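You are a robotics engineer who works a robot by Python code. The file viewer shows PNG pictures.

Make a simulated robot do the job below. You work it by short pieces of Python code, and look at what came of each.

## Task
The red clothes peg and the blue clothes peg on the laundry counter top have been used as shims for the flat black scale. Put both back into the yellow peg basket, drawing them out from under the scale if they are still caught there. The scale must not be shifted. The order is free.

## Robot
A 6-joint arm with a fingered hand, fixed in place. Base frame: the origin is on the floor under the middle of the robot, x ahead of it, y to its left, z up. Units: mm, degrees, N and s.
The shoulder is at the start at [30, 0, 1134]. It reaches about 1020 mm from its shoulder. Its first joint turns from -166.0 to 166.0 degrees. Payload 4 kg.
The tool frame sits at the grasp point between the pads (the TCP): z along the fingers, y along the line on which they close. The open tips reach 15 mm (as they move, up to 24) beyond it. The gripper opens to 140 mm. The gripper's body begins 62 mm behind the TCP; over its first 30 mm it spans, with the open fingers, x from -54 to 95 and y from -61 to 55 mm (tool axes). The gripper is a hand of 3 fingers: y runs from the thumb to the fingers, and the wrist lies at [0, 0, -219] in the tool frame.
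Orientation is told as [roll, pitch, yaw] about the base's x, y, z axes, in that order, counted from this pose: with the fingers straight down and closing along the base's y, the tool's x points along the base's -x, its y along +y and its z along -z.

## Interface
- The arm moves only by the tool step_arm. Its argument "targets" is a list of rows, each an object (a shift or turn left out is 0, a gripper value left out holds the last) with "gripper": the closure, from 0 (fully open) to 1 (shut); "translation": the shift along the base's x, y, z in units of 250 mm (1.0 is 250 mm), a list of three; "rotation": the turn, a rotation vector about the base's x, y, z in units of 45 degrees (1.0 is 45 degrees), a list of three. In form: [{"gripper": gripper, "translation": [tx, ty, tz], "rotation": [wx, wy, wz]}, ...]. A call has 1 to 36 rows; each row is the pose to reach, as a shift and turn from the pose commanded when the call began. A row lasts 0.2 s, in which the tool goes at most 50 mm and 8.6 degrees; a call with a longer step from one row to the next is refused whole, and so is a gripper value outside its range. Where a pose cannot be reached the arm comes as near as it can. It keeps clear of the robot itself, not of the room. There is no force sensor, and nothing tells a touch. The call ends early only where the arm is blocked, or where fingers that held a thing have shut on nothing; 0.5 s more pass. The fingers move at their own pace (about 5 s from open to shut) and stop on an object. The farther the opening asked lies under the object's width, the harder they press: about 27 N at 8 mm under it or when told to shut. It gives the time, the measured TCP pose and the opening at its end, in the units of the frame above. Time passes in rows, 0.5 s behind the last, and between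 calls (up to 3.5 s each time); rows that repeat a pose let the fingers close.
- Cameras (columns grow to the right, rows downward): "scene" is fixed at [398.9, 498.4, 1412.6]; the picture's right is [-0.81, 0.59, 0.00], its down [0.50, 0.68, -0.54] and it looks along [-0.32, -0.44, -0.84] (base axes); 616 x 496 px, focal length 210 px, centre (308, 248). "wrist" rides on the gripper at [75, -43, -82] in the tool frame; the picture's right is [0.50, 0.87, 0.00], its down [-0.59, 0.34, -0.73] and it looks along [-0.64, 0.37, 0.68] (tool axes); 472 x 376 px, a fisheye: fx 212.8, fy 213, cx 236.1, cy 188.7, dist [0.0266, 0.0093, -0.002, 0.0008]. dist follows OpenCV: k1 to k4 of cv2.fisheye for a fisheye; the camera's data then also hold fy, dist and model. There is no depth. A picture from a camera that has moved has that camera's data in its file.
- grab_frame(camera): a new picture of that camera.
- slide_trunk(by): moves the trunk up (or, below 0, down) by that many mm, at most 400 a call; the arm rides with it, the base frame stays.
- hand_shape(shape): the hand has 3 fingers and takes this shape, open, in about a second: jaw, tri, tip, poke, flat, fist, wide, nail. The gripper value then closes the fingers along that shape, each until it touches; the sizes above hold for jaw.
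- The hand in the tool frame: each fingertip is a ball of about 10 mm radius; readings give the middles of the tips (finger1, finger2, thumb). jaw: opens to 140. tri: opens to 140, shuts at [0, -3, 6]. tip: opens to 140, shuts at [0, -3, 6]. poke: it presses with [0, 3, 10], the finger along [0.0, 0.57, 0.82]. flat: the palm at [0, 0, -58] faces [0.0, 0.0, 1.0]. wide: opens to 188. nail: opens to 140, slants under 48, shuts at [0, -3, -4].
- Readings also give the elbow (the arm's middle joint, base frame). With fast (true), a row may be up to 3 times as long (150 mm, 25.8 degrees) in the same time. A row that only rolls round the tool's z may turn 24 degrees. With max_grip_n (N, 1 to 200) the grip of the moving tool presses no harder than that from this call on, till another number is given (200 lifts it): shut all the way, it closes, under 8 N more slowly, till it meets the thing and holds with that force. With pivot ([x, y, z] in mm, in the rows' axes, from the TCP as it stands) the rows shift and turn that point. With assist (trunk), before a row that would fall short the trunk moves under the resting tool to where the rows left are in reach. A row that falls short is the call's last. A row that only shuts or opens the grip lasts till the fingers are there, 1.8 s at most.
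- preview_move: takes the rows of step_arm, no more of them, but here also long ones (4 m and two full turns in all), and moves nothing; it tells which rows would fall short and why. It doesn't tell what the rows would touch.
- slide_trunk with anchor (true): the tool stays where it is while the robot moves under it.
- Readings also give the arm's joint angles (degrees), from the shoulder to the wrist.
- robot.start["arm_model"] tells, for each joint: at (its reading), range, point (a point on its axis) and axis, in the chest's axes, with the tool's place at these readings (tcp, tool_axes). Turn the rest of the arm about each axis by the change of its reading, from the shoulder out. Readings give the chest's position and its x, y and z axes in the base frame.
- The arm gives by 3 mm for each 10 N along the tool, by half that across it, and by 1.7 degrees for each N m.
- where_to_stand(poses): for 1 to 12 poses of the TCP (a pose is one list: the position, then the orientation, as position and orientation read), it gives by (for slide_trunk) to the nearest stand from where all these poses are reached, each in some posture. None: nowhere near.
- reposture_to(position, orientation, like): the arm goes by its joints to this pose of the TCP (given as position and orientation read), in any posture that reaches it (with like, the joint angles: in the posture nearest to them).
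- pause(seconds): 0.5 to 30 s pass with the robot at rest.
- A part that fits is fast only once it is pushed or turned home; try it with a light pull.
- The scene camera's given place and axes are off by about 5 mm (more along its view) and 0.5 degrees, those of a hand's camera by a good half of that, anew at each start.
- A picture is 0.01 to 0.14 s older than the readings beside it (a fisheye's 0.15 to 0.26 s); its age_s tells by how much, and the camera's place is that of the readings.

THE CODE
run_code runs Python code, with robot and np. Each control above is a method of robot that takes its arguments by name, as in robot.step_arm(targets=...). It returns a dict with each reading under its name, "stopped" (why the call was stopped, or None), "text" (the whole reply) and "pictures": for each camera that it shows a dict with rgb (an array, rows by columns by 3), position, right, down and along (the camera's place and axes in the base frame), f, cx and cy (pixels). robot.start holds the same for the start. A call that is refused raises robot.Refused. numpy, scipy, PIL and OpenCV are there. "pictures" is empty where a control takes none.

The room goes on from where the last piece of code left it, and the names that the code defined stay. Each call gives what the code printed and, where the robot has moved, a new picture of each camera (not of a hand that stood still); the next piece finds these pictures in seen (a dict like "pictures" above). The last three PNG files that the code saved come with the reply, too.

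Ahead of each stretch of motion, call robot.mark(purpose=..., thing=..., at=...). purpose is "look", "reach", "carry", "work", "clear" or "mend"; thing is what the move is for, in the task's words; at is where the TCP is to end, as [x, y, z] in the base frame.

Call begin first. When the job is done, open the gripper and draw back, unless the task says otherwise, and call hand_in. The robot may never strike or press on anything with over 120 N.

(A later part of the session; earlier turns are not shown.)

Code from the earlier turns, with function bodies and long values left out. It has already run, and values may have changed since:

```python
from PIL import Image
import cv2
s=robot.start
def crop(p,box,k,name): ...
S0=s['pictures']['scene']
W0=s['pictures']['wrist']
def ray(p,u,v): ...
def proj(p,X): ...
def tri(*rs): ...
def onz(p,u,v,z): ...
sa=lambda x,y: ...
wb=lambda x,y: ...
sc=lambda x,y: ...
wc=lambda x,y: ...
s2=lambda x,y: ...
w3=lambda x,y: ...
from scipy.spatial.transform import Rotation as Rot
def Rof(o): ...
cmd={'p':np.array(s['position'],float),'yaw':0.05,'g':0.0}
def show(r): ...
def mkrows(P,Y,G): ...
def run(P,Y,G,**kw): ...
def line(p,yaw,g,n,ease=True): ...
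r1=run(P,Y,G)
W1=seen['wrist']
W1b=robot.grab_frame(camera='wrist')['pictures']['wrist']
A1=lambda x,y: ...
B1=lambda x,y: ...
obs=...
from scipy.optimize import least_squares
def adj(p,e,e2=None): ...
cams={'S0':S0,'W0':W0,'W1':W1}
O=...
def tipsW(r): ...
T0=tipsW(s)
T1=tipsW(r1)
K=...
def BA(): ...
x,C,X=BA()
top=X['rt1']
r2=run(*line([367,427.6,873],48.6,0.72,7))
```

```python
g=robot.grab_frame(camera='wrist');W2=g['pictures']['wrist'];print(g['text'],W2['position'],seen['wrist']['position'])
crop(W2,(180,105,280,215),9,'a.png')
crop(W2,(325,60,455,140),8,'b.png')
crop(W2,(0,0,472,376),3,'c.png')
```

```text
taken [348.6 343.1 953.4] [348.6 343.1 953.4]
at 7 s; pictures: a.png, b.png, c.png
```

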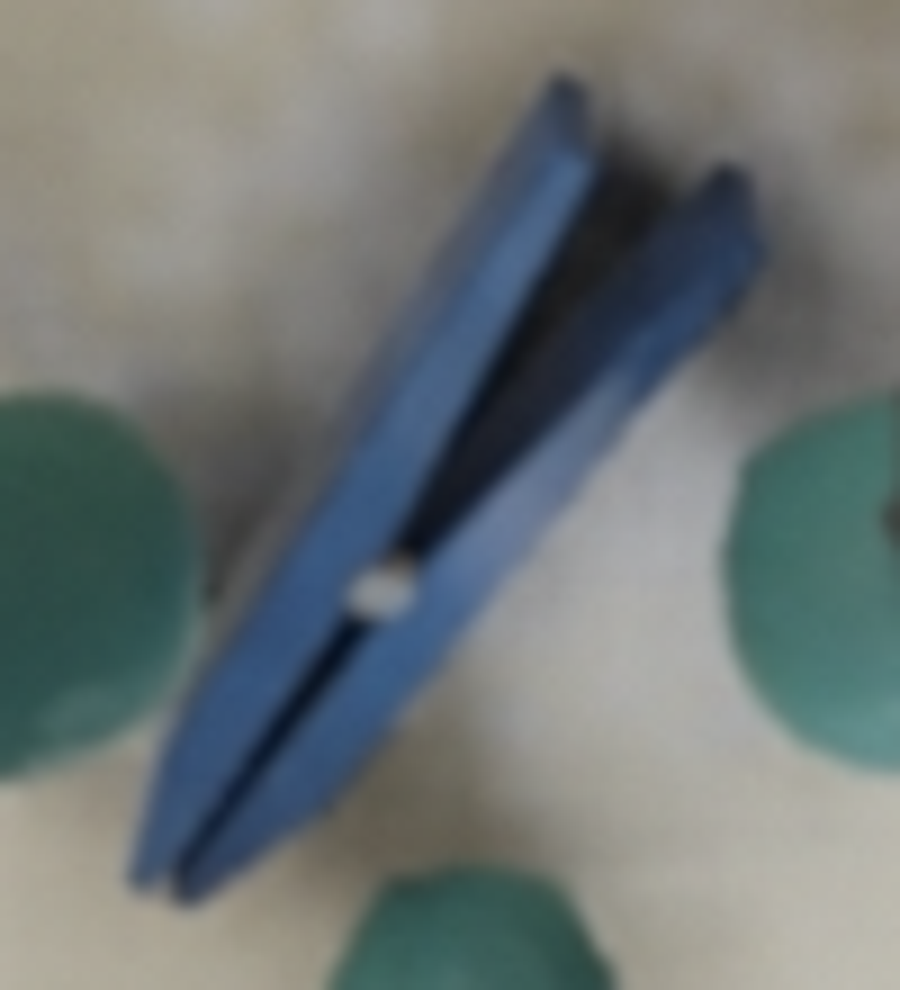

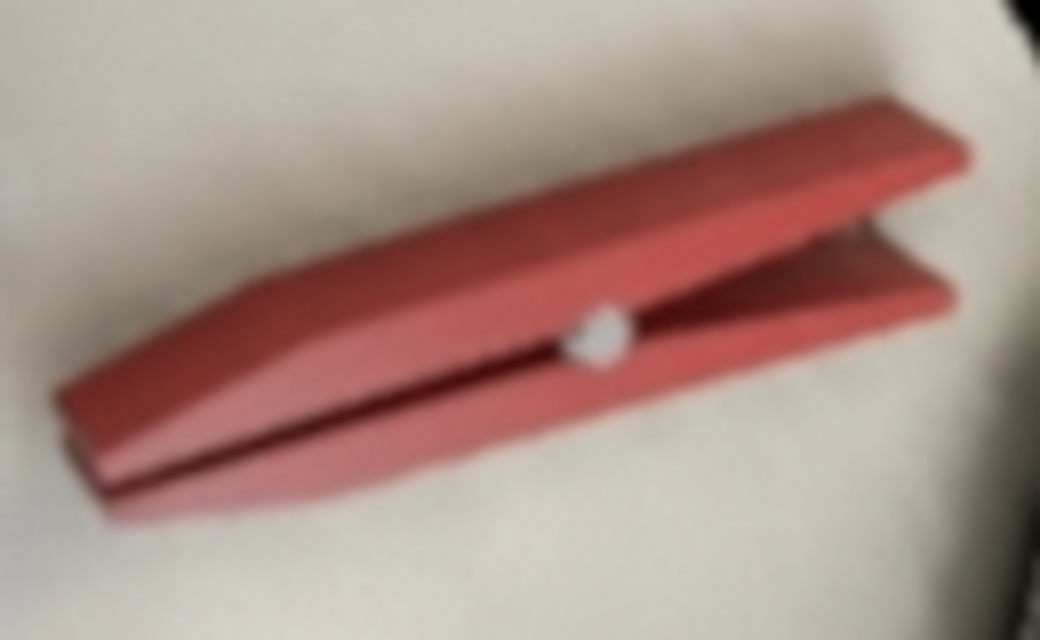

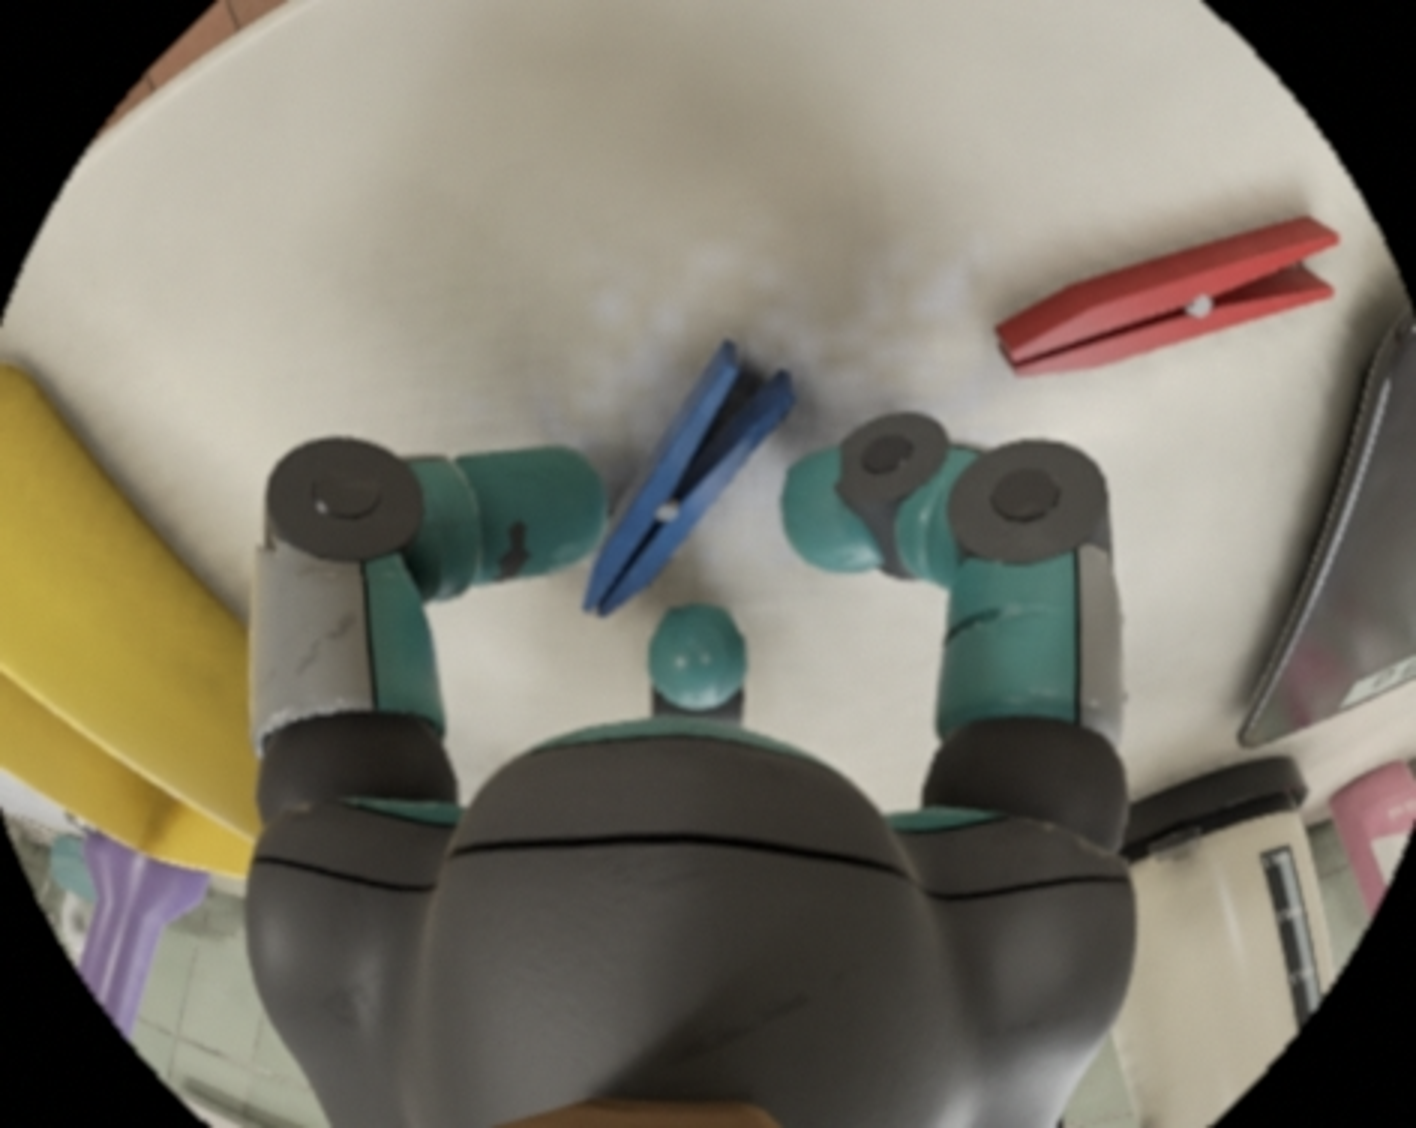

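```python
A2=lambda x,y:(180+x/9-.5,105+y/9-.5)
B2=lambda x,y:(325+x/8-.5,60+y/8-.5)
cams['W2']=W2
O+=[('btip','W2',A2(162,893),.6),('bspr','W2',A2(380,594),.6),('bt1','W2',A2(578,155),.6),('bt2','W2',A2(752,247),.6),
    ('rtip','W2',B2(108,494),.6),('rspr','W2',B2(603,338),.6),('rt1','W2',B2(968,157),.6),('rt2','W2',B2(954,299),.6)]
T2=tipsW(r2)
K+=[(T2[1],'W2',w3(698,655),1),(T2[0],'W2',w3(836,511),2),(T2[2],'W2',w3(553,506),2)]
for c,r_ in (('W0',s),('W1',r1),('W2',r2)):
    alt=np.array(r_['position'])+Rof(r_['orientation'])@np.array([75,-43,-82.])
    print(c,cams[c]['position'],alt)
x,C,X=BA()
def rep(r_):
    for c in 'rb':
        d=X[c+'tip']-(X[c+'t1']+X[c+'t2'])/2;print(c,np.degrees(np.arctan2(d[1],d[0])),np.linalg.norm(d))
    for n in ('btip','bspr','bt1','bt2'): print(n,Rof(r_['orientation']).T@(X[n]-r_['position']))
rep(r2)
# again with the two readings of each camera place averaged
for c,r_ in (('W0',s),('W1',r1),('W2',r2)):
    alt=np.array(r_['position'])+Rof(r_['orientation'])@np.array([75,-43,-82.])
    q=dict(cams[c]);q['position']=(q['position']+alt)/2;cams[c]=q
x,C,X=BA();rep(r2)
```

```text
W0 [ 309.6  205.5 1271.2] [ 309.2  206.8 1270.7]
W1 [ 355.3  337.8 1017.7] [ 355.3  337.3 1015.7]
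W2 [348.6 343.1 953.4] [347.1 341.6 955.5]
cost 22.041302189414143 [-2.6 -0.1  3.7 -0.2 -0.1  0.3] [ 1.7  1.6 -5.2  0.   0.6  0. ]
bspr [371.  423.7 865. ] [0.8 1.9 2.3]
bt1 [352.1 392.3 867.8] [0.7 1.7 2.6]
bt2 [343.4 400.1 867.4] [0.7 1.6 2.3]
btip [395.3 450.1 866.4] [0.9 1.9 2. ]
disp [ 89.4 552.3 880.1] [2.9 2.6 3.1]
gspr [596.8 393.6 869.2] [2.3 2.1 2.9]
pspr [595.1 480.8 871.6] [2.4 2.6 3.9]
rimA [517.1 340.7 919. ] [2.5 1.9 3. ]
rspr [267.1 389.4 868.3] [1.2 1.4 1.9]
rt1 [237.  374.8 869.3] [1.4 1.3 1.9]
rt2 [233.1 386.2 868.6] [1.4 1.4 1.8]
rtip [303.6 399.3 867.5] [1.  1.5 2.2]
r 15.384941353190307 71.1359075242789
b 48.58546890846845 71.8579944616868
btip [-37.7  -6.8   7.5]
bspr [-1.8 -6.3  8.8]
bt1 [ 34.2 -13.1   5.9]
bt2 [34.1 -1.5  6.2]
cost 17.756840292734076 [-2.8 -0.1  4.6 -0.2 -0.2  0.3] [ 1.4  2.1 -4.6  0.1  0.6  0. ]
bspr [371.  423.3 865.5] [0.8 1.9 2.3]
bt1 [352.1 392.  868.3] [0.7 1.6 2.5]
bt2 [343.5 399.7 868. ] [0.7 1.6 2.3]
btip [395.1 449.6 866.8] [0.8 1.8 1.9]
disp [ 90.  551.5 880.4] [2.9 2.5 3. ]
gspr [596.4 393.4 869.1] [2.2 2.  2.8]
pspr [594.8 480.5 871.6] [2.3 2.5 3.8]
rimA [516.9 340.7 919. ] [2.4 1.9 3. ]
rspr [267.5 389.  869.1] [1.2 1.3 1.8]
rt1 [237.6 374.5 870. ] [1.4 1.3 1.7]
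rt2 [233.6 385.9 869.3] [1.4 1.3 1.7]
rtip [303.9 398.9 868.2] [0.9 1.5 2.1]
r 15.357504499468991 70.81900331194882
b 48.59722960888558 71.653284729855
btip [-37.2  -7.    7.1]
bspr [-1.5 -6.5  8.3]
bt1 [ 34.4 -13.3   5.3]
bt2 [34.4 -1.7  5.6]
at 7 s; pictures: none, as the robot has not moved
```

```python
r3=run(*line([367.3,427.8,862.5],48.8,0.72,3))
r4=run([cmd['p']]*2,[cmd['yaw']]*2,[1,1],max_grip_n=5)
```

```text
{'stopped': None, 'time': 7.8, 'position': [366.8, 427.2, 865.2], 'orientation': [-0.1, -0.2, 48.7], 'gripper_width': 39.7, 'shape': 'nail', 'fingertips': [[25.2, 15.4, -4.9], [-25.3, 15.3, -4.8], [0.5, -28.9, -5.2]], 'joint angles': [-51.8, 48.6, 0.0, 149.6, -0.2, 89.9, -87.0]}
{'stopped': None, 'time': 9.7, 'position': [366.1, 426.0, 866.8], 'orientation': [0.1, 0.1, 48.8], 'gripper_width': 21.8, 'shape': 'nail', 'fingertips': [[14.3, 8.2, -3.9], [-14.9, 9.3, -4.1], [-0.5, -22.3, -4.8]], 'joint angles': [-51.7, 48.5, 0.0, 149.5, 0.1, 90.0, -87.1]}
at 10 s; pictures: scene, wrist
```

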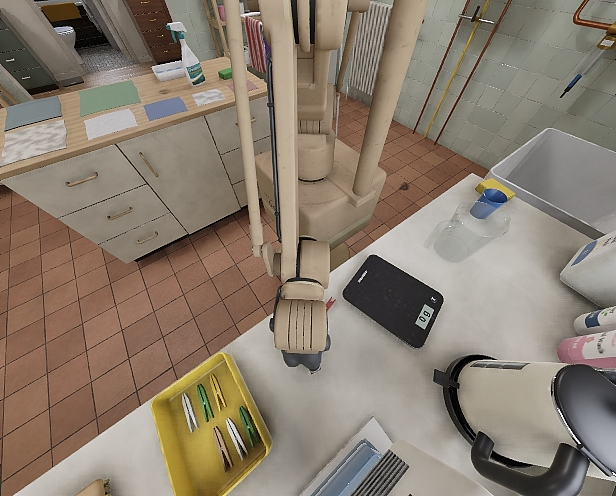

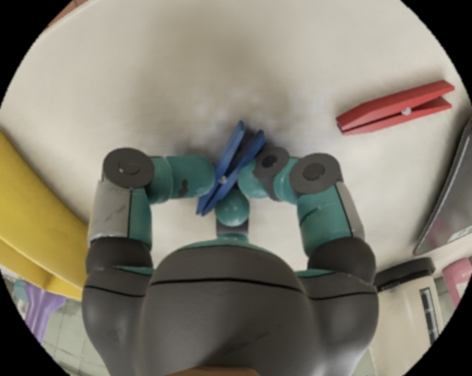

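```python
robot.mark(purpose='carry',thing='blue clothes peg',at=[615,440,895])
r5=run(*line([367.3,427.8,902.5],48.8,1,5,ease=False))
crop(robot.grab_frame(camera='wrist')['pictures']['wrist'],(150,95,320,245),6,'a.png')
```

```text
{'stopped': None, 'time': 11.2, 'position': [366.8, 429.0, 901.4], 'orientation': [0.2, -0.2, 48.8], 'gripper_width': 21.2, 'shape': 'nail', 'fingertips': [[14.0, 8.3, -3.0], [-14.4, 8.3, -4.3], [-0.5, -22.3, -4.8]], 'joint angles': [-51.8, 43.7, 0.0, 145.3, 0.1, 89.8, -87.0]}
at 11 s; pictures: scene, wrist, a.png
```

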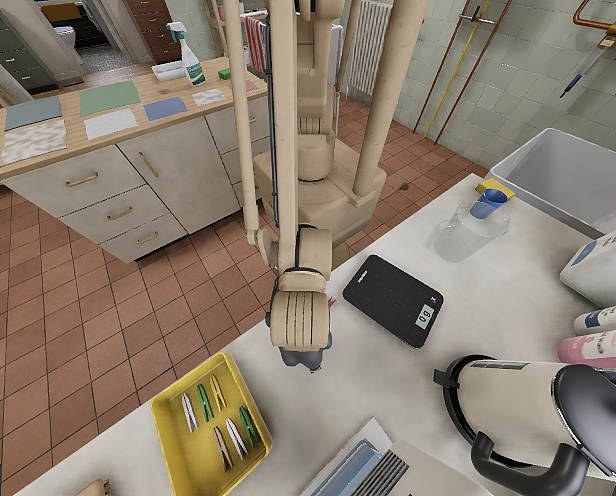

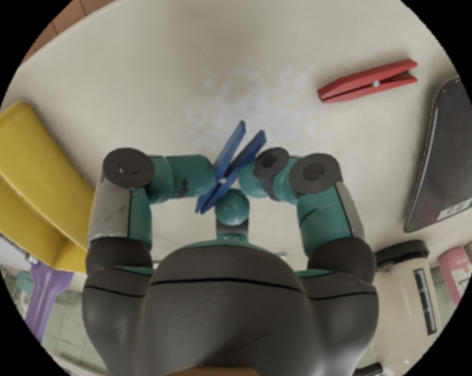

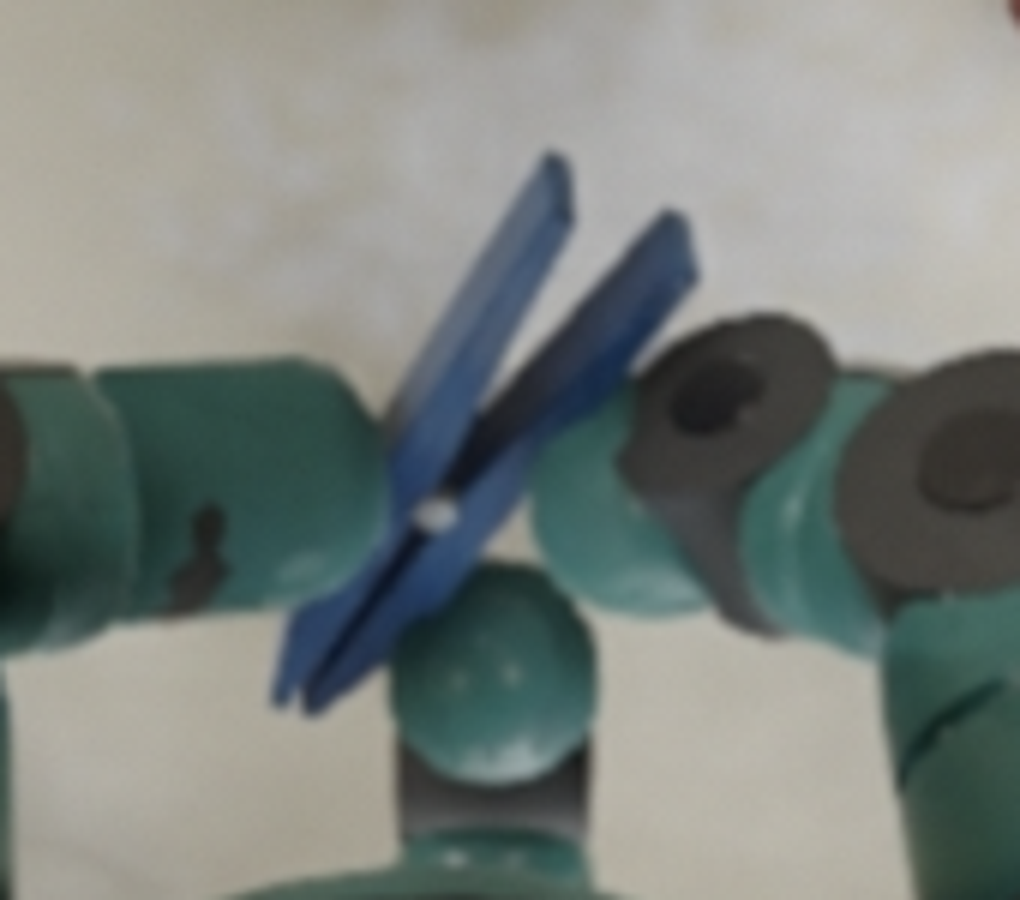

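```python
Sc=C['S0']
for n,a in [('A',(553,137)),('B',(128,440)),('D',(826,740)),('B-C',(262,990)),('C-D',(565,990)),('A-B',(340,275)),('A-D',(700,440))]: print('rim',n,onz(Sc,*sc(*a),919))
print('rim C',onz(C['W0'],*wc(575,692),919),'B',onz(C['W0'],*wc(145,520),919),'D',onz(C['W0'],*wc(820,470),919))
for n,a,b in [('white',(324,380),(390,603)),('green',(416,324),(481,540)),('yellow',(494,265),(558,475)),('pink',(512,578),(595,836)),('white2',(586,528),(690,762)),('green2',(668,457),(757,690))]:
    print(n,onz(Sc,*sc(*a),871.5),onz(Sc,*sc(*b),871.5))
for a in [(242,420),(572,184),(535,975),(805,715)]: print('floor',onz(Sc,*sc(*a),863))
# thumb's outline in the tool frame
def intool(cam,r_,uv,xp):
    o,d=ray(cam,*uv);R=Rof(r_['orientation']);o=R.T@(o-r_['position']);d=R.T@d
    return o+d*(xp-o[0])/d[0]
for nm,uv in [('knuckle',(345,497)),('out',(268,500)),('low',(345,438)),('lowout',(290,455)),('in',(422,500)),('base out',(255,720))]:
    print(nm,intool(C['W2'],r2,w3(*uv),12))
W5=adj(seen['wrist'],x[6:12])
for nm,uv in [('knuckle',(128,167)),('out',(103,167)),('low',(128,148))]: print('shut',nm,intool(W5,r5,uv,12))
```

```text
rim A [515.9 342.2 919. ]
rim B [659.2 343.3 919. ]
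rim D [517.1 533.  919. ]
rim B-C [661.7 486.8 919. ]
rim C-D [597.1 534.1 919. ]
rim A-B [590.3 338.9 919. ]
rim A-D [514.1 449.9 919. ]
rim C [657.5 528.9 919. ] B [653.5 339.9 919. ] D [515.9 528.7 919. ]
white [624.1 351.8 871.5] [626.6 424.3 871.5]
green [591.9 354.9 871.5] [596.5 426.5 871.5]
yellow [562.1 354.2 871.5] [568.6 425.6 871.5]
pink [592.  441.9 871.5] [595.7 513.8 871.5]
white2 [566.9 444.3 871.5] [565.  516.1 871.5]
green2 [536.2 443.3 871.5] [540.2 513.8 871.5]
floor [654.8 344.  863. ]
floor [530.  344.3 863. ]
floor [625.5 530.6 863. ]
floor [532.9 528.4 863. ]
knuckle [ 12.  -58.7 -29.4]
out [ 12.  -67.5 -34.5]
low [ 12.  -63.1 -19.3]
lowout [ 12.  -68.4 -26.1]
in [ 12.  -49.2 -25. ]
base out [ 12.  -57.  -61.4]
shut knuckle [ 12.  -55.7 -26.6]
shut out [ 12.  -64.8 -31.3]
shut low [ 12.  -59.7 -16.3]
at 11 s; pictures: none, as the robot has not moved
```

```python
def bez(ctrl,yaw,g,n):
    from math import comb
    Q=[cmd['p']]+[np.array(c,float) for c in ctrl];m=len(Q)-1
    u=np.linspace(0,1,400);B=sum(comb(m,i)*np.outer(u**i*(1-u)**(m-i),Q[i]) for i in range(m+1))
    L=np.r_[0,np.cumsum(np.linalg.norm(np.diff(B,axis=0),axis=1))]
    t=np.arange(1,n+1)/n;e=.25*t+.75*(1-np.cos(np.pi*t))/2
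    P=[np.array([np.interp(a*L[-1],L,B[:,k]) for k in range(3)]) for a in e]
    return P,[cmd['yaw']+(yaw-cmd['yaw'])*a for a in e],[g]*n
P,Y,G=bez([[385,427,985],[585,419,990],[598,419,930]],30,1,12)
print(np.array(P));print(robot.preview_move(targets=mkrows(P,Y,G))['text'])
robot.mark(purpose='carry',thing='blue clothes peg',at=[598,419,879])
r6=run(P,Y,G)
W6=robot.grab_frame(camera='wrist')['pictures']['wrist']
def overlay(W,r_,name,pts):
    q=dict(W);q['position']=(q['position']+np.array(r_['position'])+Rof(r_['orientation'])@np.array([75,-43,-82.]))/2
    q=adj(q,x[6:12]);im=cv2.resize(W['rgb'],None,fx=3,fy=3,interpolation=cv2.INTER_CUBIC)
    for p in pts:
        u,v=(proj(q,p)+.5)*3;cv2.circle(im,(int(u),int(v)),2,(255,0,255),-1)
    Image.fromarray(im).save(name);return q
cs=np.array([[514.5,339.5,919],[660,339.5,919],[660,533,919],[514.5,533,919]])
rim=[cs[i]+(cs[(i+1)%4]-cs[i])*a for i in range(4) for a in np.linspace(0,1,12)]
Q6=overlay(W6,r6,'a.png',rim+[X['gspr'],X['pspr']])
```

```text
[[370.  427.7 911.3]
 [377.8 427.4 925. ]
 [393.4 426.7 940.3]
 [416.6 425.8 953.7]
 [445.2 424.6 963.4]
 [476.8 423.4 969. ]
 [508.9 422.2 970.3]
 [539.  421.  967.4]
 [564.9 420.  960.5]
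 [584.1 419.4 950.2]
 [594.7 419.1 938.5]
 [598.  419.  930. ]]
every row is in reach
fingertips at the last pose, as now bent (base frame): [[581.0, 418.0, 933.0], [605.0, 432.0, 934.0], [608.0, 399.0, 935.0]]
{'stopped': None, 'time': 14.2, 'position': [597.3, 419.6, 929.3], 'orientation': [0.1, -0.2, 30.0], 'gripper_width': 21.2, 'shape': 'nail', 'fingertips': [[12.8, 7.8, -4.1], [-14.4, 8.3, -4.3], [-0.5, -22.3, -4.8]], 'joint angles': [-36.4, 59.4, 0.0, 120.3, 0.1, 89.7, -83.5]}
at 14 s; pictures: scene, wrist, a.png
```

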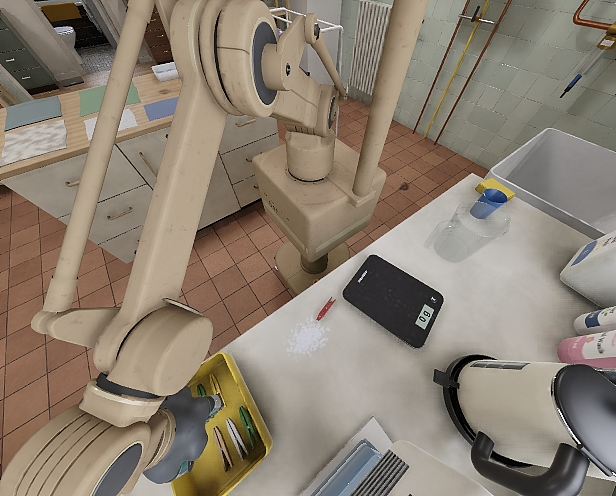

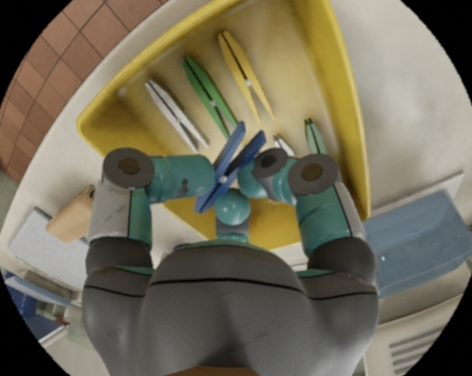

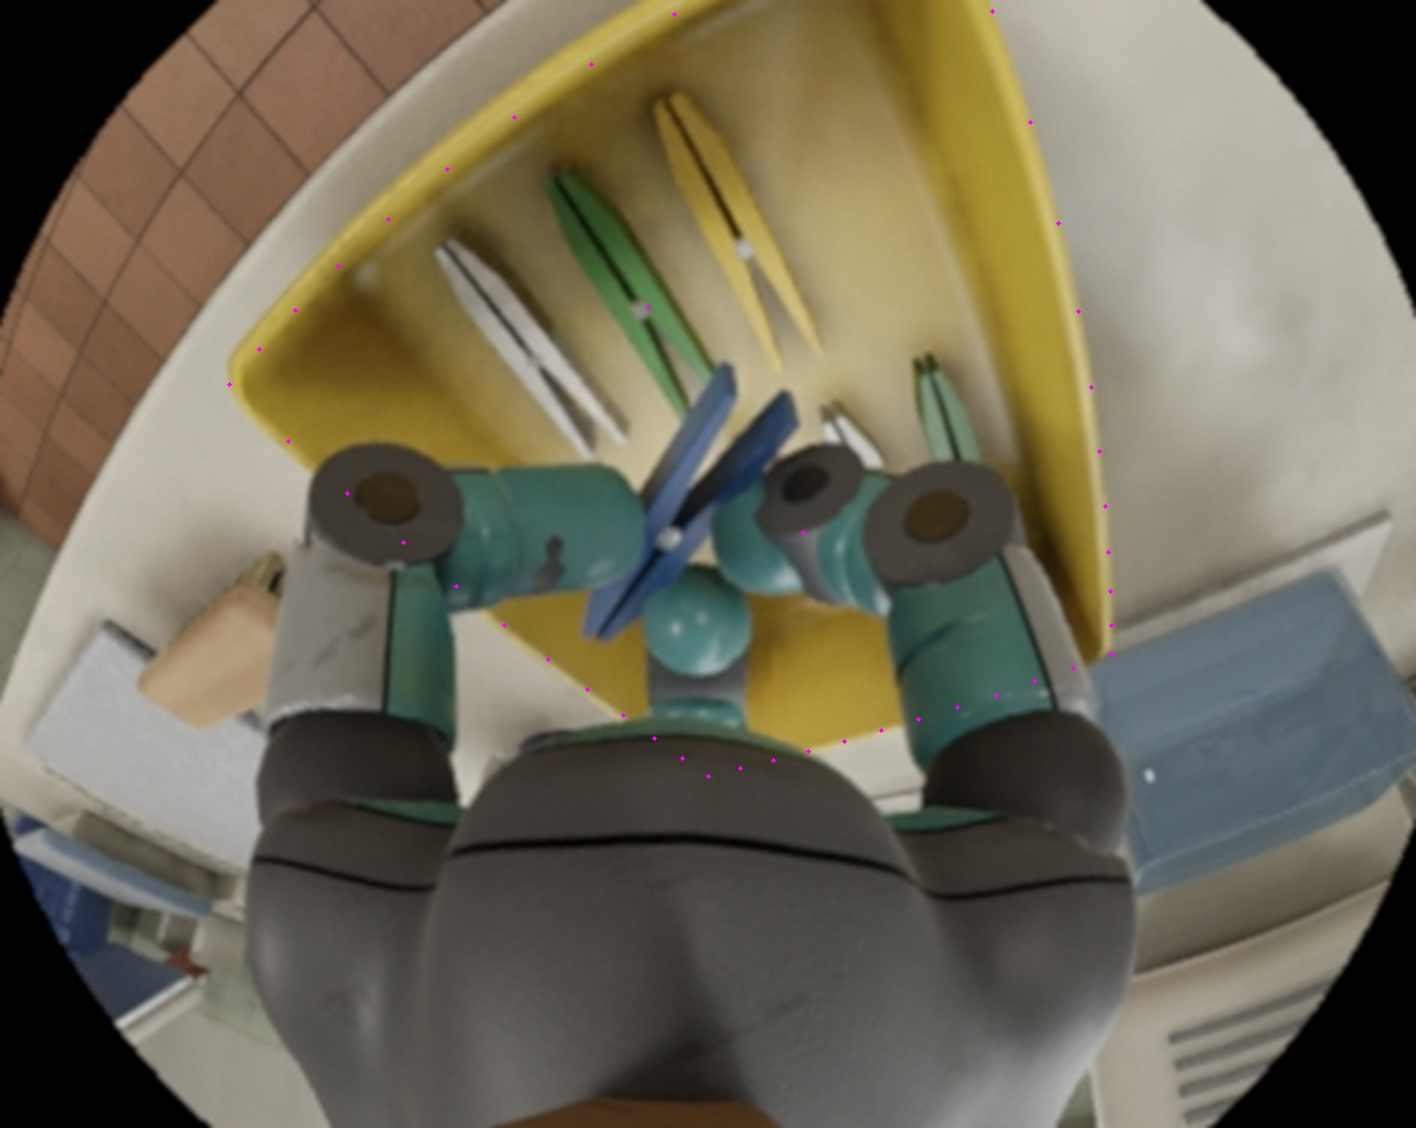

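```python
for n,a,b in [('gspr',(447,440),(640,311)),('yspr',(523,375),(744,248)),('wtip',(324,380),(446,247)),('ytip',(494,265),(668,100)),('gtip',(416,324),(557,175)),('g2tip',(668,457),(927,372))]:
    print(n,*tri(ray(Sc,*sc(*a)),ray(Q6,*w3(*b))),onz(Q6,*w3(*b),872))
```

```text
gspr [598.  393.2 867.8] [1.1, 1.1] [597.8 392.  872. ]
yspr [568.5 391.5 868. ] [0.5, 0.5] [568.6 390.4 872. ]
wtip [624.  352.2 874.8] [1.3, 1.3] [626.9 352.  872. ]
ytip [565.7 352.6 863.2] [1.2, 1.2] [565.9 352.7 872. ]
gtip [594.9 353.9 867.2] [1.4, 1.4] [594.8 353.8 872. ]
g2tip [539.1 443.8 868.3] [2.2, 2.2] [541.3 442.3 872. ]
at 14 s; pictures: none, as the robot has not moved
```

```python
r7=run(*line([599,418,879.5],30,1,6))
robot.mark(purpose='clear',thing='blue clothes peg',at=[599,418,879.5])
r8=run([cmd['p']],[30],[0.73])
crop(robot.grab_frame(camera='wrist')['pictures']['wrist'],(0,0,472,376),3,'a.png')
```

```text
{'stopped': None, 'time': 15.9, 'position': [599.2, 417.3, 879.8], 'orientation': [0.1, -0.2, 30.0], 'gripper_width': 21.4, 'shape': 'nail', 'fingertips': [[13.5, 7.9, -3.4], [-14.4, 8.3, -4.3], [-0.5, -22.3, -4.8]], 'joint angles': [-36.3, 64.4, 0.0, 124.8, 0.1, 89.7, -83.6]}
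{'stopped': None, 'time': 17.6, 'position': [599.0, 418.0, 879.2], 'orientation': [0.1, -0.2, 30.0], 'gripper_width': 38.3, 'shape': 'nail', 'fingertips': [[24.1, 13.6, -4.6], [-25.2, 14.1, -4.6], [0.3, -29.8, -3.3]], 'joint angles': [-36.3, 64.5, 0.0, 124.8, 0.1, 89.7, -83.6]}
at 18 s; pictures: scene, wrist, a.png
```

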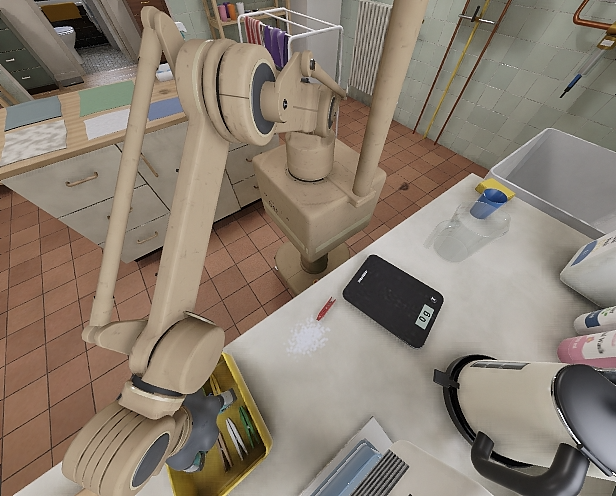

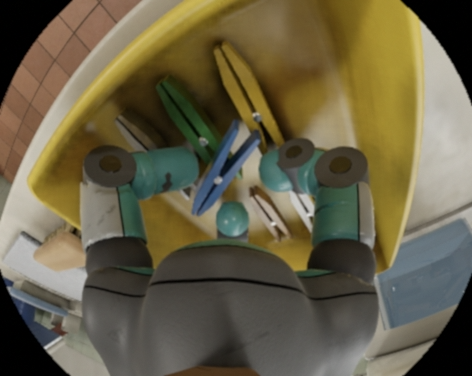

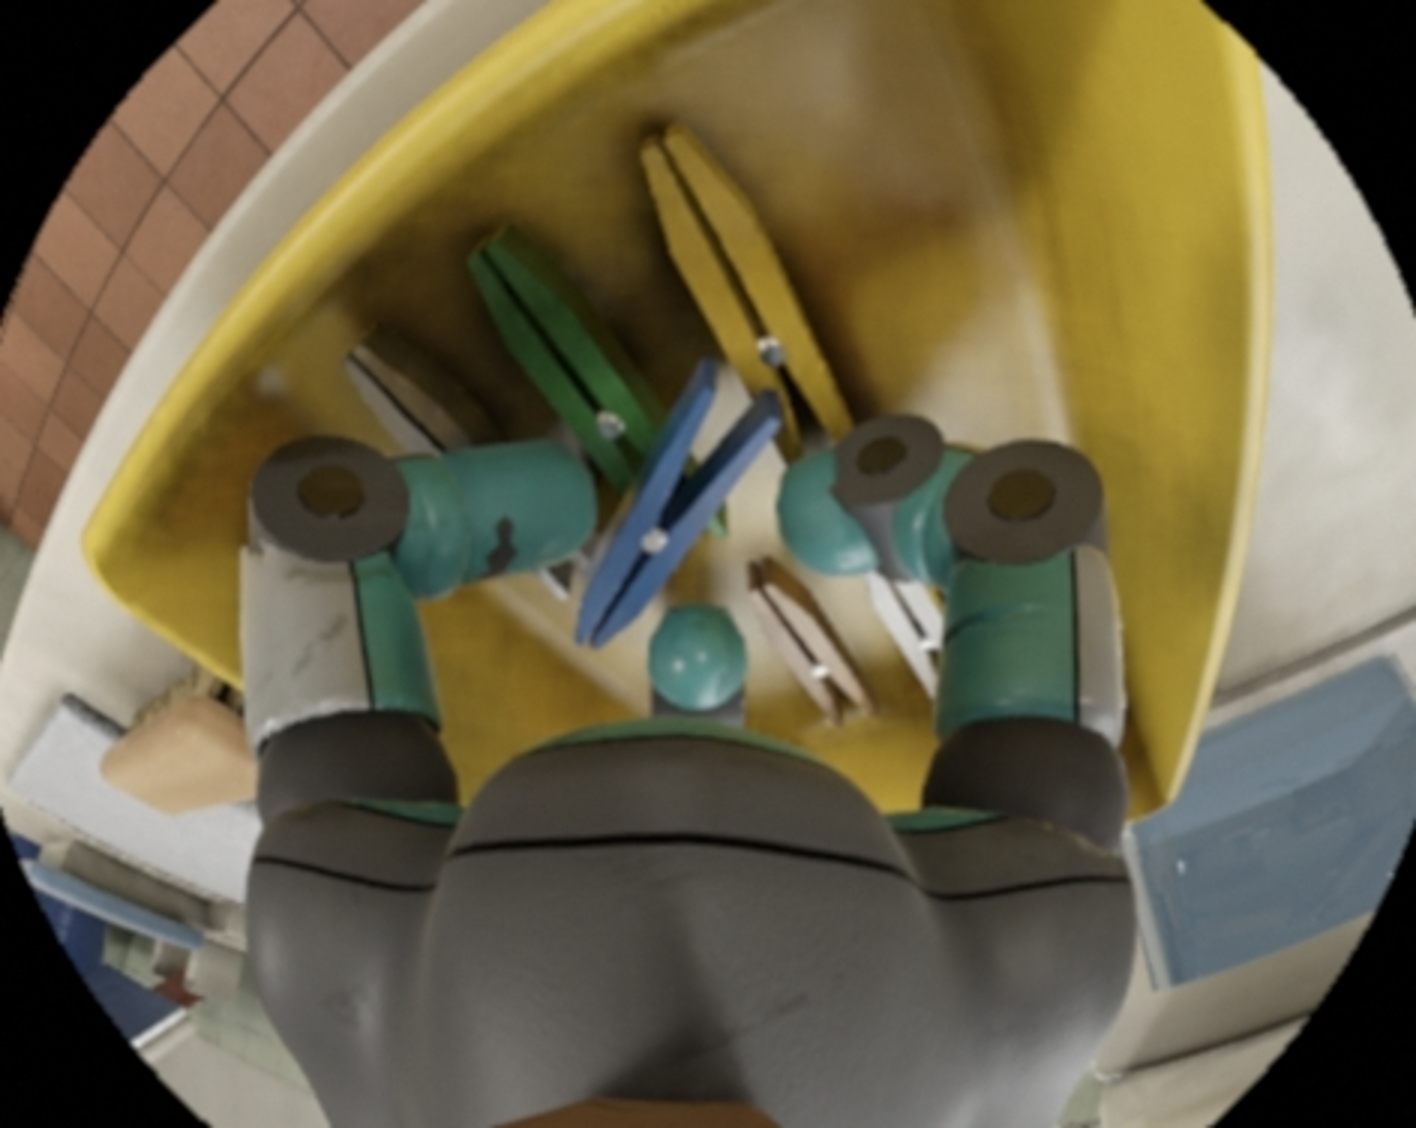

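```python
crop(W1,(385,45,472,225),6,'a.png')
crop(S0,(330,245,455,360),8,'b.png')
for z in (872,876,880):
    print(z)
    print(' S0',[onz(Sc,*sa(*a),z)[:2] for a in [(700,15),(600,150),(583,190),(600,228),(700,300),(950,485)]])
    print(' W1',[onz(C['W1'],*w3(*a),z)[:2] for a in [(1340,190),(1285,204),(1255,230),(1246,270),(1238,380),(1222,500),(1205,600)]])
    print(' W2',[onz(C['W2'],*w3(*a),z)[:2] for a in [(1405,330),(1389,385),(1362,490),(1322,600),(1270,700)]])
    print(' W0',[onz(C['W0'],*wb(*a),z)[:2] for a in [(608,5),(565,105),(558,150),(585,195),(760,305),(955,440)]])
```

```text
872
 S0 [array([132.6, 361.3]), array([194.8, 378.2]), array([208.8, 385.5]), array([212.9, 398.6]), array([203. , 435.6]), array([181.2, 521.7])]
 W1 [array([177.8, 376.4]), array([200. , 382.5]), array([209.7, 390.9]), array([209.7, 403.4]), array([199.9, 442.3]), array([185. , 497.6]), array([165.1, 563. ])]
 W2 [array([208.4, 392.5]), array([205.6, 406.7]), array([194.4, 439.9]), array([179.1, 488.6]), array([162.1, 556.1])]
 W0 [array([176. , 377.5]), array([201.4, 385. ]), array([210.7, 390.8]), array([214. , 403.3]), array([200.3, 458.4]), array([181.1, 531.3])]
876
 S0 [array([134.6, 362.3]), array([196.3, 379.1]), array([210.2, 386.3]), array([214.3, 399.3]), array([204.5, 436. ]), array([182.8, 521.5])]
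 W1 [array([182.5, 375.4]), array([204.1, 381.3]), array([213.6, 389.5]), array([213.6, 401.6]), array([204. , 439.5]), array([189.6, 493.2]), array([170.2, 557. ])]
 W2 [array([214.7, 390.1]), array([212. , 403.7]), array([201.3, 435.3]), array([186.7, 481.8]), array([170.5, 546.2])]
 W0 [array([177.3, 375.8]), array([202.5, 383.2]), array([211.7, 388.9]), array([215. , 401.3]), array([201.4, 455.9]), array([182.4, 528.1])]
880
 S0 [array([136.6, 363.3]), array([197.8, 380. ]), array([211.6, 387.1]), array([215.7, 400.1]), array([205.9, 436.4]), array([184.5, 521.3])]
 W1 [array([187.2, 374.3]), array([208.2, 380. ]), array([217.5, 388. ]), array([217.5, 399.8]), array([208.2, 436.6]), array([194.1, 488.9]), array([175.3, 550.9])]
 W2 [array([221. , 387.7]), array([218.4, 400.7]), array([208.3, 430.8]), array([194.4, 475. ]), array([178.9, 536.4])]
 W0 [array([178.6, 374.1]), array([203.5, 381.5]), array([212.6, 387.1]), array([215.9, 399.4]), array([202.4, 453.4]), array([183.6, 524.9])]
at 18 s; pictures: a.png, b.png
```

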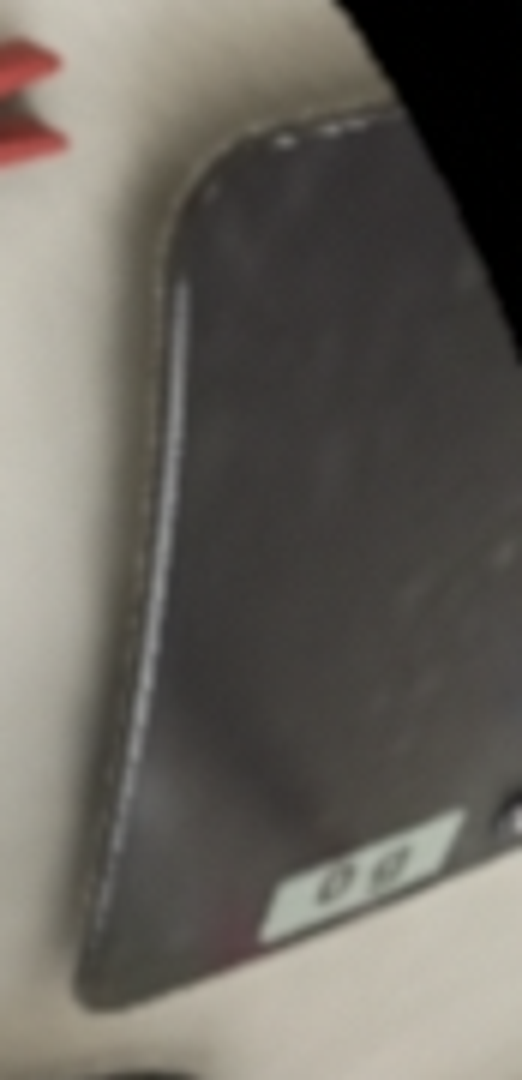

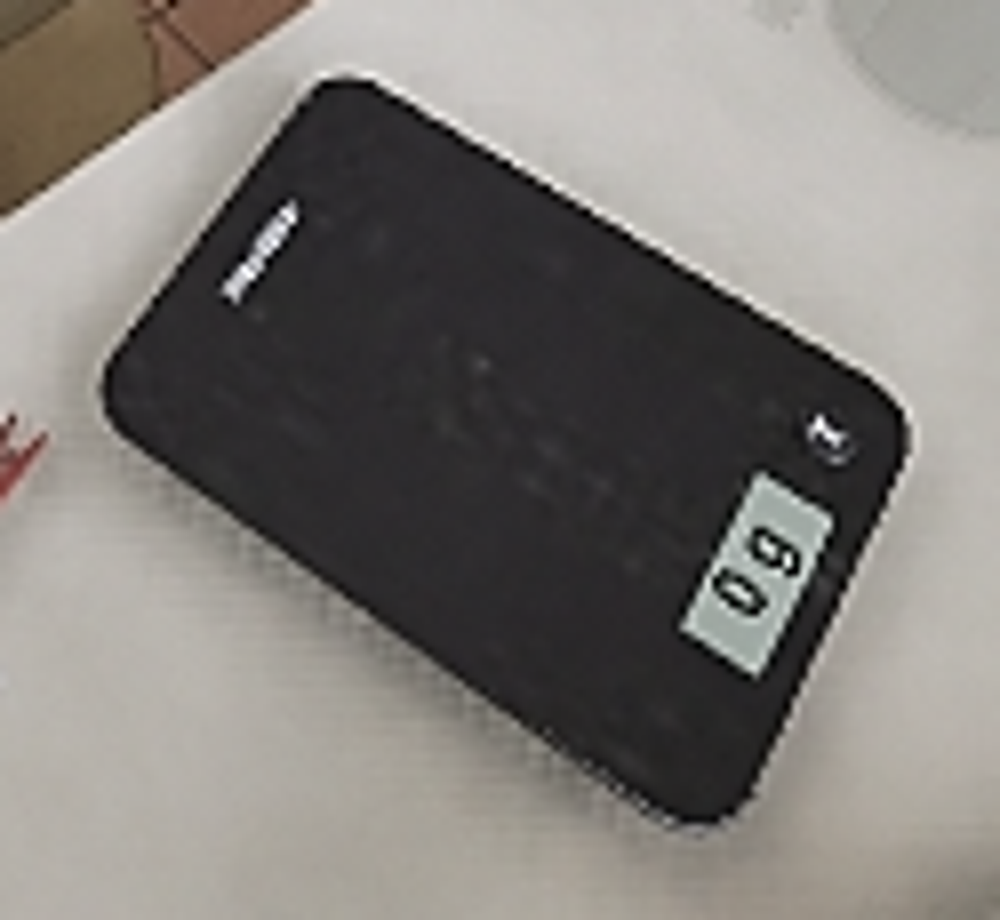

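```python
def f1(cam,r_,uv,off):
    o,d=ray(cam,*uv);R=Rof(r_['orientation']);o=R.T@(o-r_['position']);d=R.T@d
    n=np.array([.5,-.866,0]);p=o+d*(off-o@n)/(d@n);return p
for off in (10,13):
    print('open',[f1(C['W2'],r2,w3(*uv),off) for uv in [(1025,495),(1025,440),(1075,447),(1105,490),(965,447),(890,453),(905,412),(945,440)]])
    print('shut',[f1(Q6,r6,w3(*uv),off) for uv in [(936,516),(945,461),(990,470),(1015,505),(880,472),(806,483),(820,446)]])
print('taper',onz(C['W2'],*B2(300,345),869),onz(C['W2'],*B2(320,500),869),'tip',onz(C['W2'],*B2(108,494),869),'spr',onz(C['W2'],*B2(603,338),869.5))
```

```text
open [array([ 53.9,  19.6, -26. ]), array([ 57.3,  21.5, -16. ]), array([ 62.4,  24.5, -21. ]), array([ 62.6,  24.6, -30.3]), array([ 49.9,  17.3, -12.7]), array([40.3, 11.7, -7.5]), array([44.4, 14.1,  0.9]), array([47.9, 16.1, -9.5])]
shut [array([ 43.6,  13.6, -23.7]), array([ 47.3,  15.7, -13.8]), array([ 52.1,  18.5, -19.1]), array([ 52.9,  19. , -27.1]), array([ 38.6,  10.7, -10.6]), array([28. ,  4.6, -6.2]), array([31.2,  6.5,  1.7])]
open [array([ 55. ,  16.7, -28.8]), array([ 58.2,  18.6, -19.2]), array([ 63. ,  21.4, -24. ]), array([ 63.2,  21.5, -32.9]), array([ 51.1,  14.5, -16. ]), array([ 42. ,   9.2, -11.1]), array([45.9, 11.5, -3.1]), array([ 49.2,  13.4, -13. ])]
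shut [array([ 45.1,  11. , -26.6]), array([ 48.6,  13.1, -17.1]), array([ 53.2,  15.7, -22.1]), array([ 54. ,  16.2, -29.8]), array([ 40.3,   8.3, -14. ]), array([30.2,  2.4, -9.8]), array([33.3,  4.2, -2.3])]
taper [291.7 388.7 869. ] [288.2 400.4 869. ] tip [304.2 398.4 869. ] spr [267.9 388.8 869.5]
at 18 s; pictures: none, as the robot has not moved
```

```python
def path(ctrls,yaw,g,n,y0=0.0,y1=1.0):
    from math import comb
    B=[];p0=cmd['p'];u=np.linspace(0,1,300)
    for ctrl in ctrls:
        Q=[p0]+[np.array(c,float) for c in ctrl];m=len(Q)-1
        B.append(sum(comb(m,i)*np.outer(u**i*(1-u)**(m-i),Q[i]) for i in range(m+1)));p0=Q[-1]
    B=np.vstack(B);L=np.r_[0,np.cumsum(np.linalg.norm(np.diff(B,axis=0),axis=1))]
    t=np.arange(1,n+1)/n;e=.25*t+.75*(1-np.cos(np.pi*t))/2
    P=[np.array([np.interp(a*L[-1],L,B[:,k]) for k in range(3)]) for a in e]
    w=np.clip((e-y0)/(y1-y0),0,1)
    return P,[cmd['yaw']+(yaw-cmd['yaw'])*a for a in w],[cmd['g'] if a<.3 else g for a in w]
P,Y,G=path([[[599,418,920]],[[599,418,1005],[275.3,398.5,1005],[275.3,398.5,905]],[[275.3,398.5,888]]],15.5,0.755,18,.12,.9)
print(np.c_[P,Y,G]);print(robot.preview_move(targets=mkrows(P,Y,G))['text'])
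robot.mark(purpose='reach',thing='red clothes peg',at=[275.3,398.5,865])
r9=run(P,Y,G)
W9=robot.grab_frame(camera='wrist')['pictures']['wrist']
Q9=overlay(W9,r9,'a.png',[X[n] for n in('rtip','rspr','rt1','rt2')]+[[215,400,878],[205.5,436,878],[211,386.7,878]])
crop(W9,(180,85,290,205),8,'b.png')
```

```text
[[599.  418.  888.1  30.    0.7]
 [599.  418.  901.6  30.    0.7]
 [599.  418.  919.9  30.    0.7]
 [591.7 417.6 940.8  29.6   0.7]
 [571.5 416.3 957.4  28.4   0.7]
 [544.3 414.7 968.9  27.2   0.7]
 [513.2 412.8 976.5  25.8   0.7]
 [479.7 410.8 980.7  24.4   0.8]
 [445.1 408.7 982.   22.9   0.8]
 [410.6 406.6 980.4  21.5   0.8]
 [377.1 404.6 976.   20.    0.8]
 [345.9 402.8 968.6  18.7   0.8]
 [318.3 401.1 958.1  17.4   0.8]
 [296.  399.7 944.2  16.3   0.8]
 [281.3 398.9 927.3  15.5   0.8]
 [275.6 398.5 910.1  15.5   0.8]
 [275.3 398.5 896.6  15.5   0.8]
 [275.3 398.5 888.   15.5   0.8]]
every row is in reach
fingertips at the last pose, as now bent (base frame): [[247.0, 405.0, 893.0], [295.0, 418.0, 893.0], [282.0, 369.0, 892.0]]
{'stopped': None, 'time': 21.7, 'position': [275.1, 397.3, 888.1], 'orientation': [0.0, -0.2, 15.2], 'gripper_width': 33.9, 'shape': 'nail', 'fingertips': [[24.5, 13.7, -4.3], [-24.6, 13.3, -4.6], [0.1, -27.8, -4.0]], 'joint angles': [-58.5, 39.2, 0.0, 156.1, -0.2, 89.9, -46.9]}
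at 22 s; pictures: scene, wrist, a.png, b.png
```

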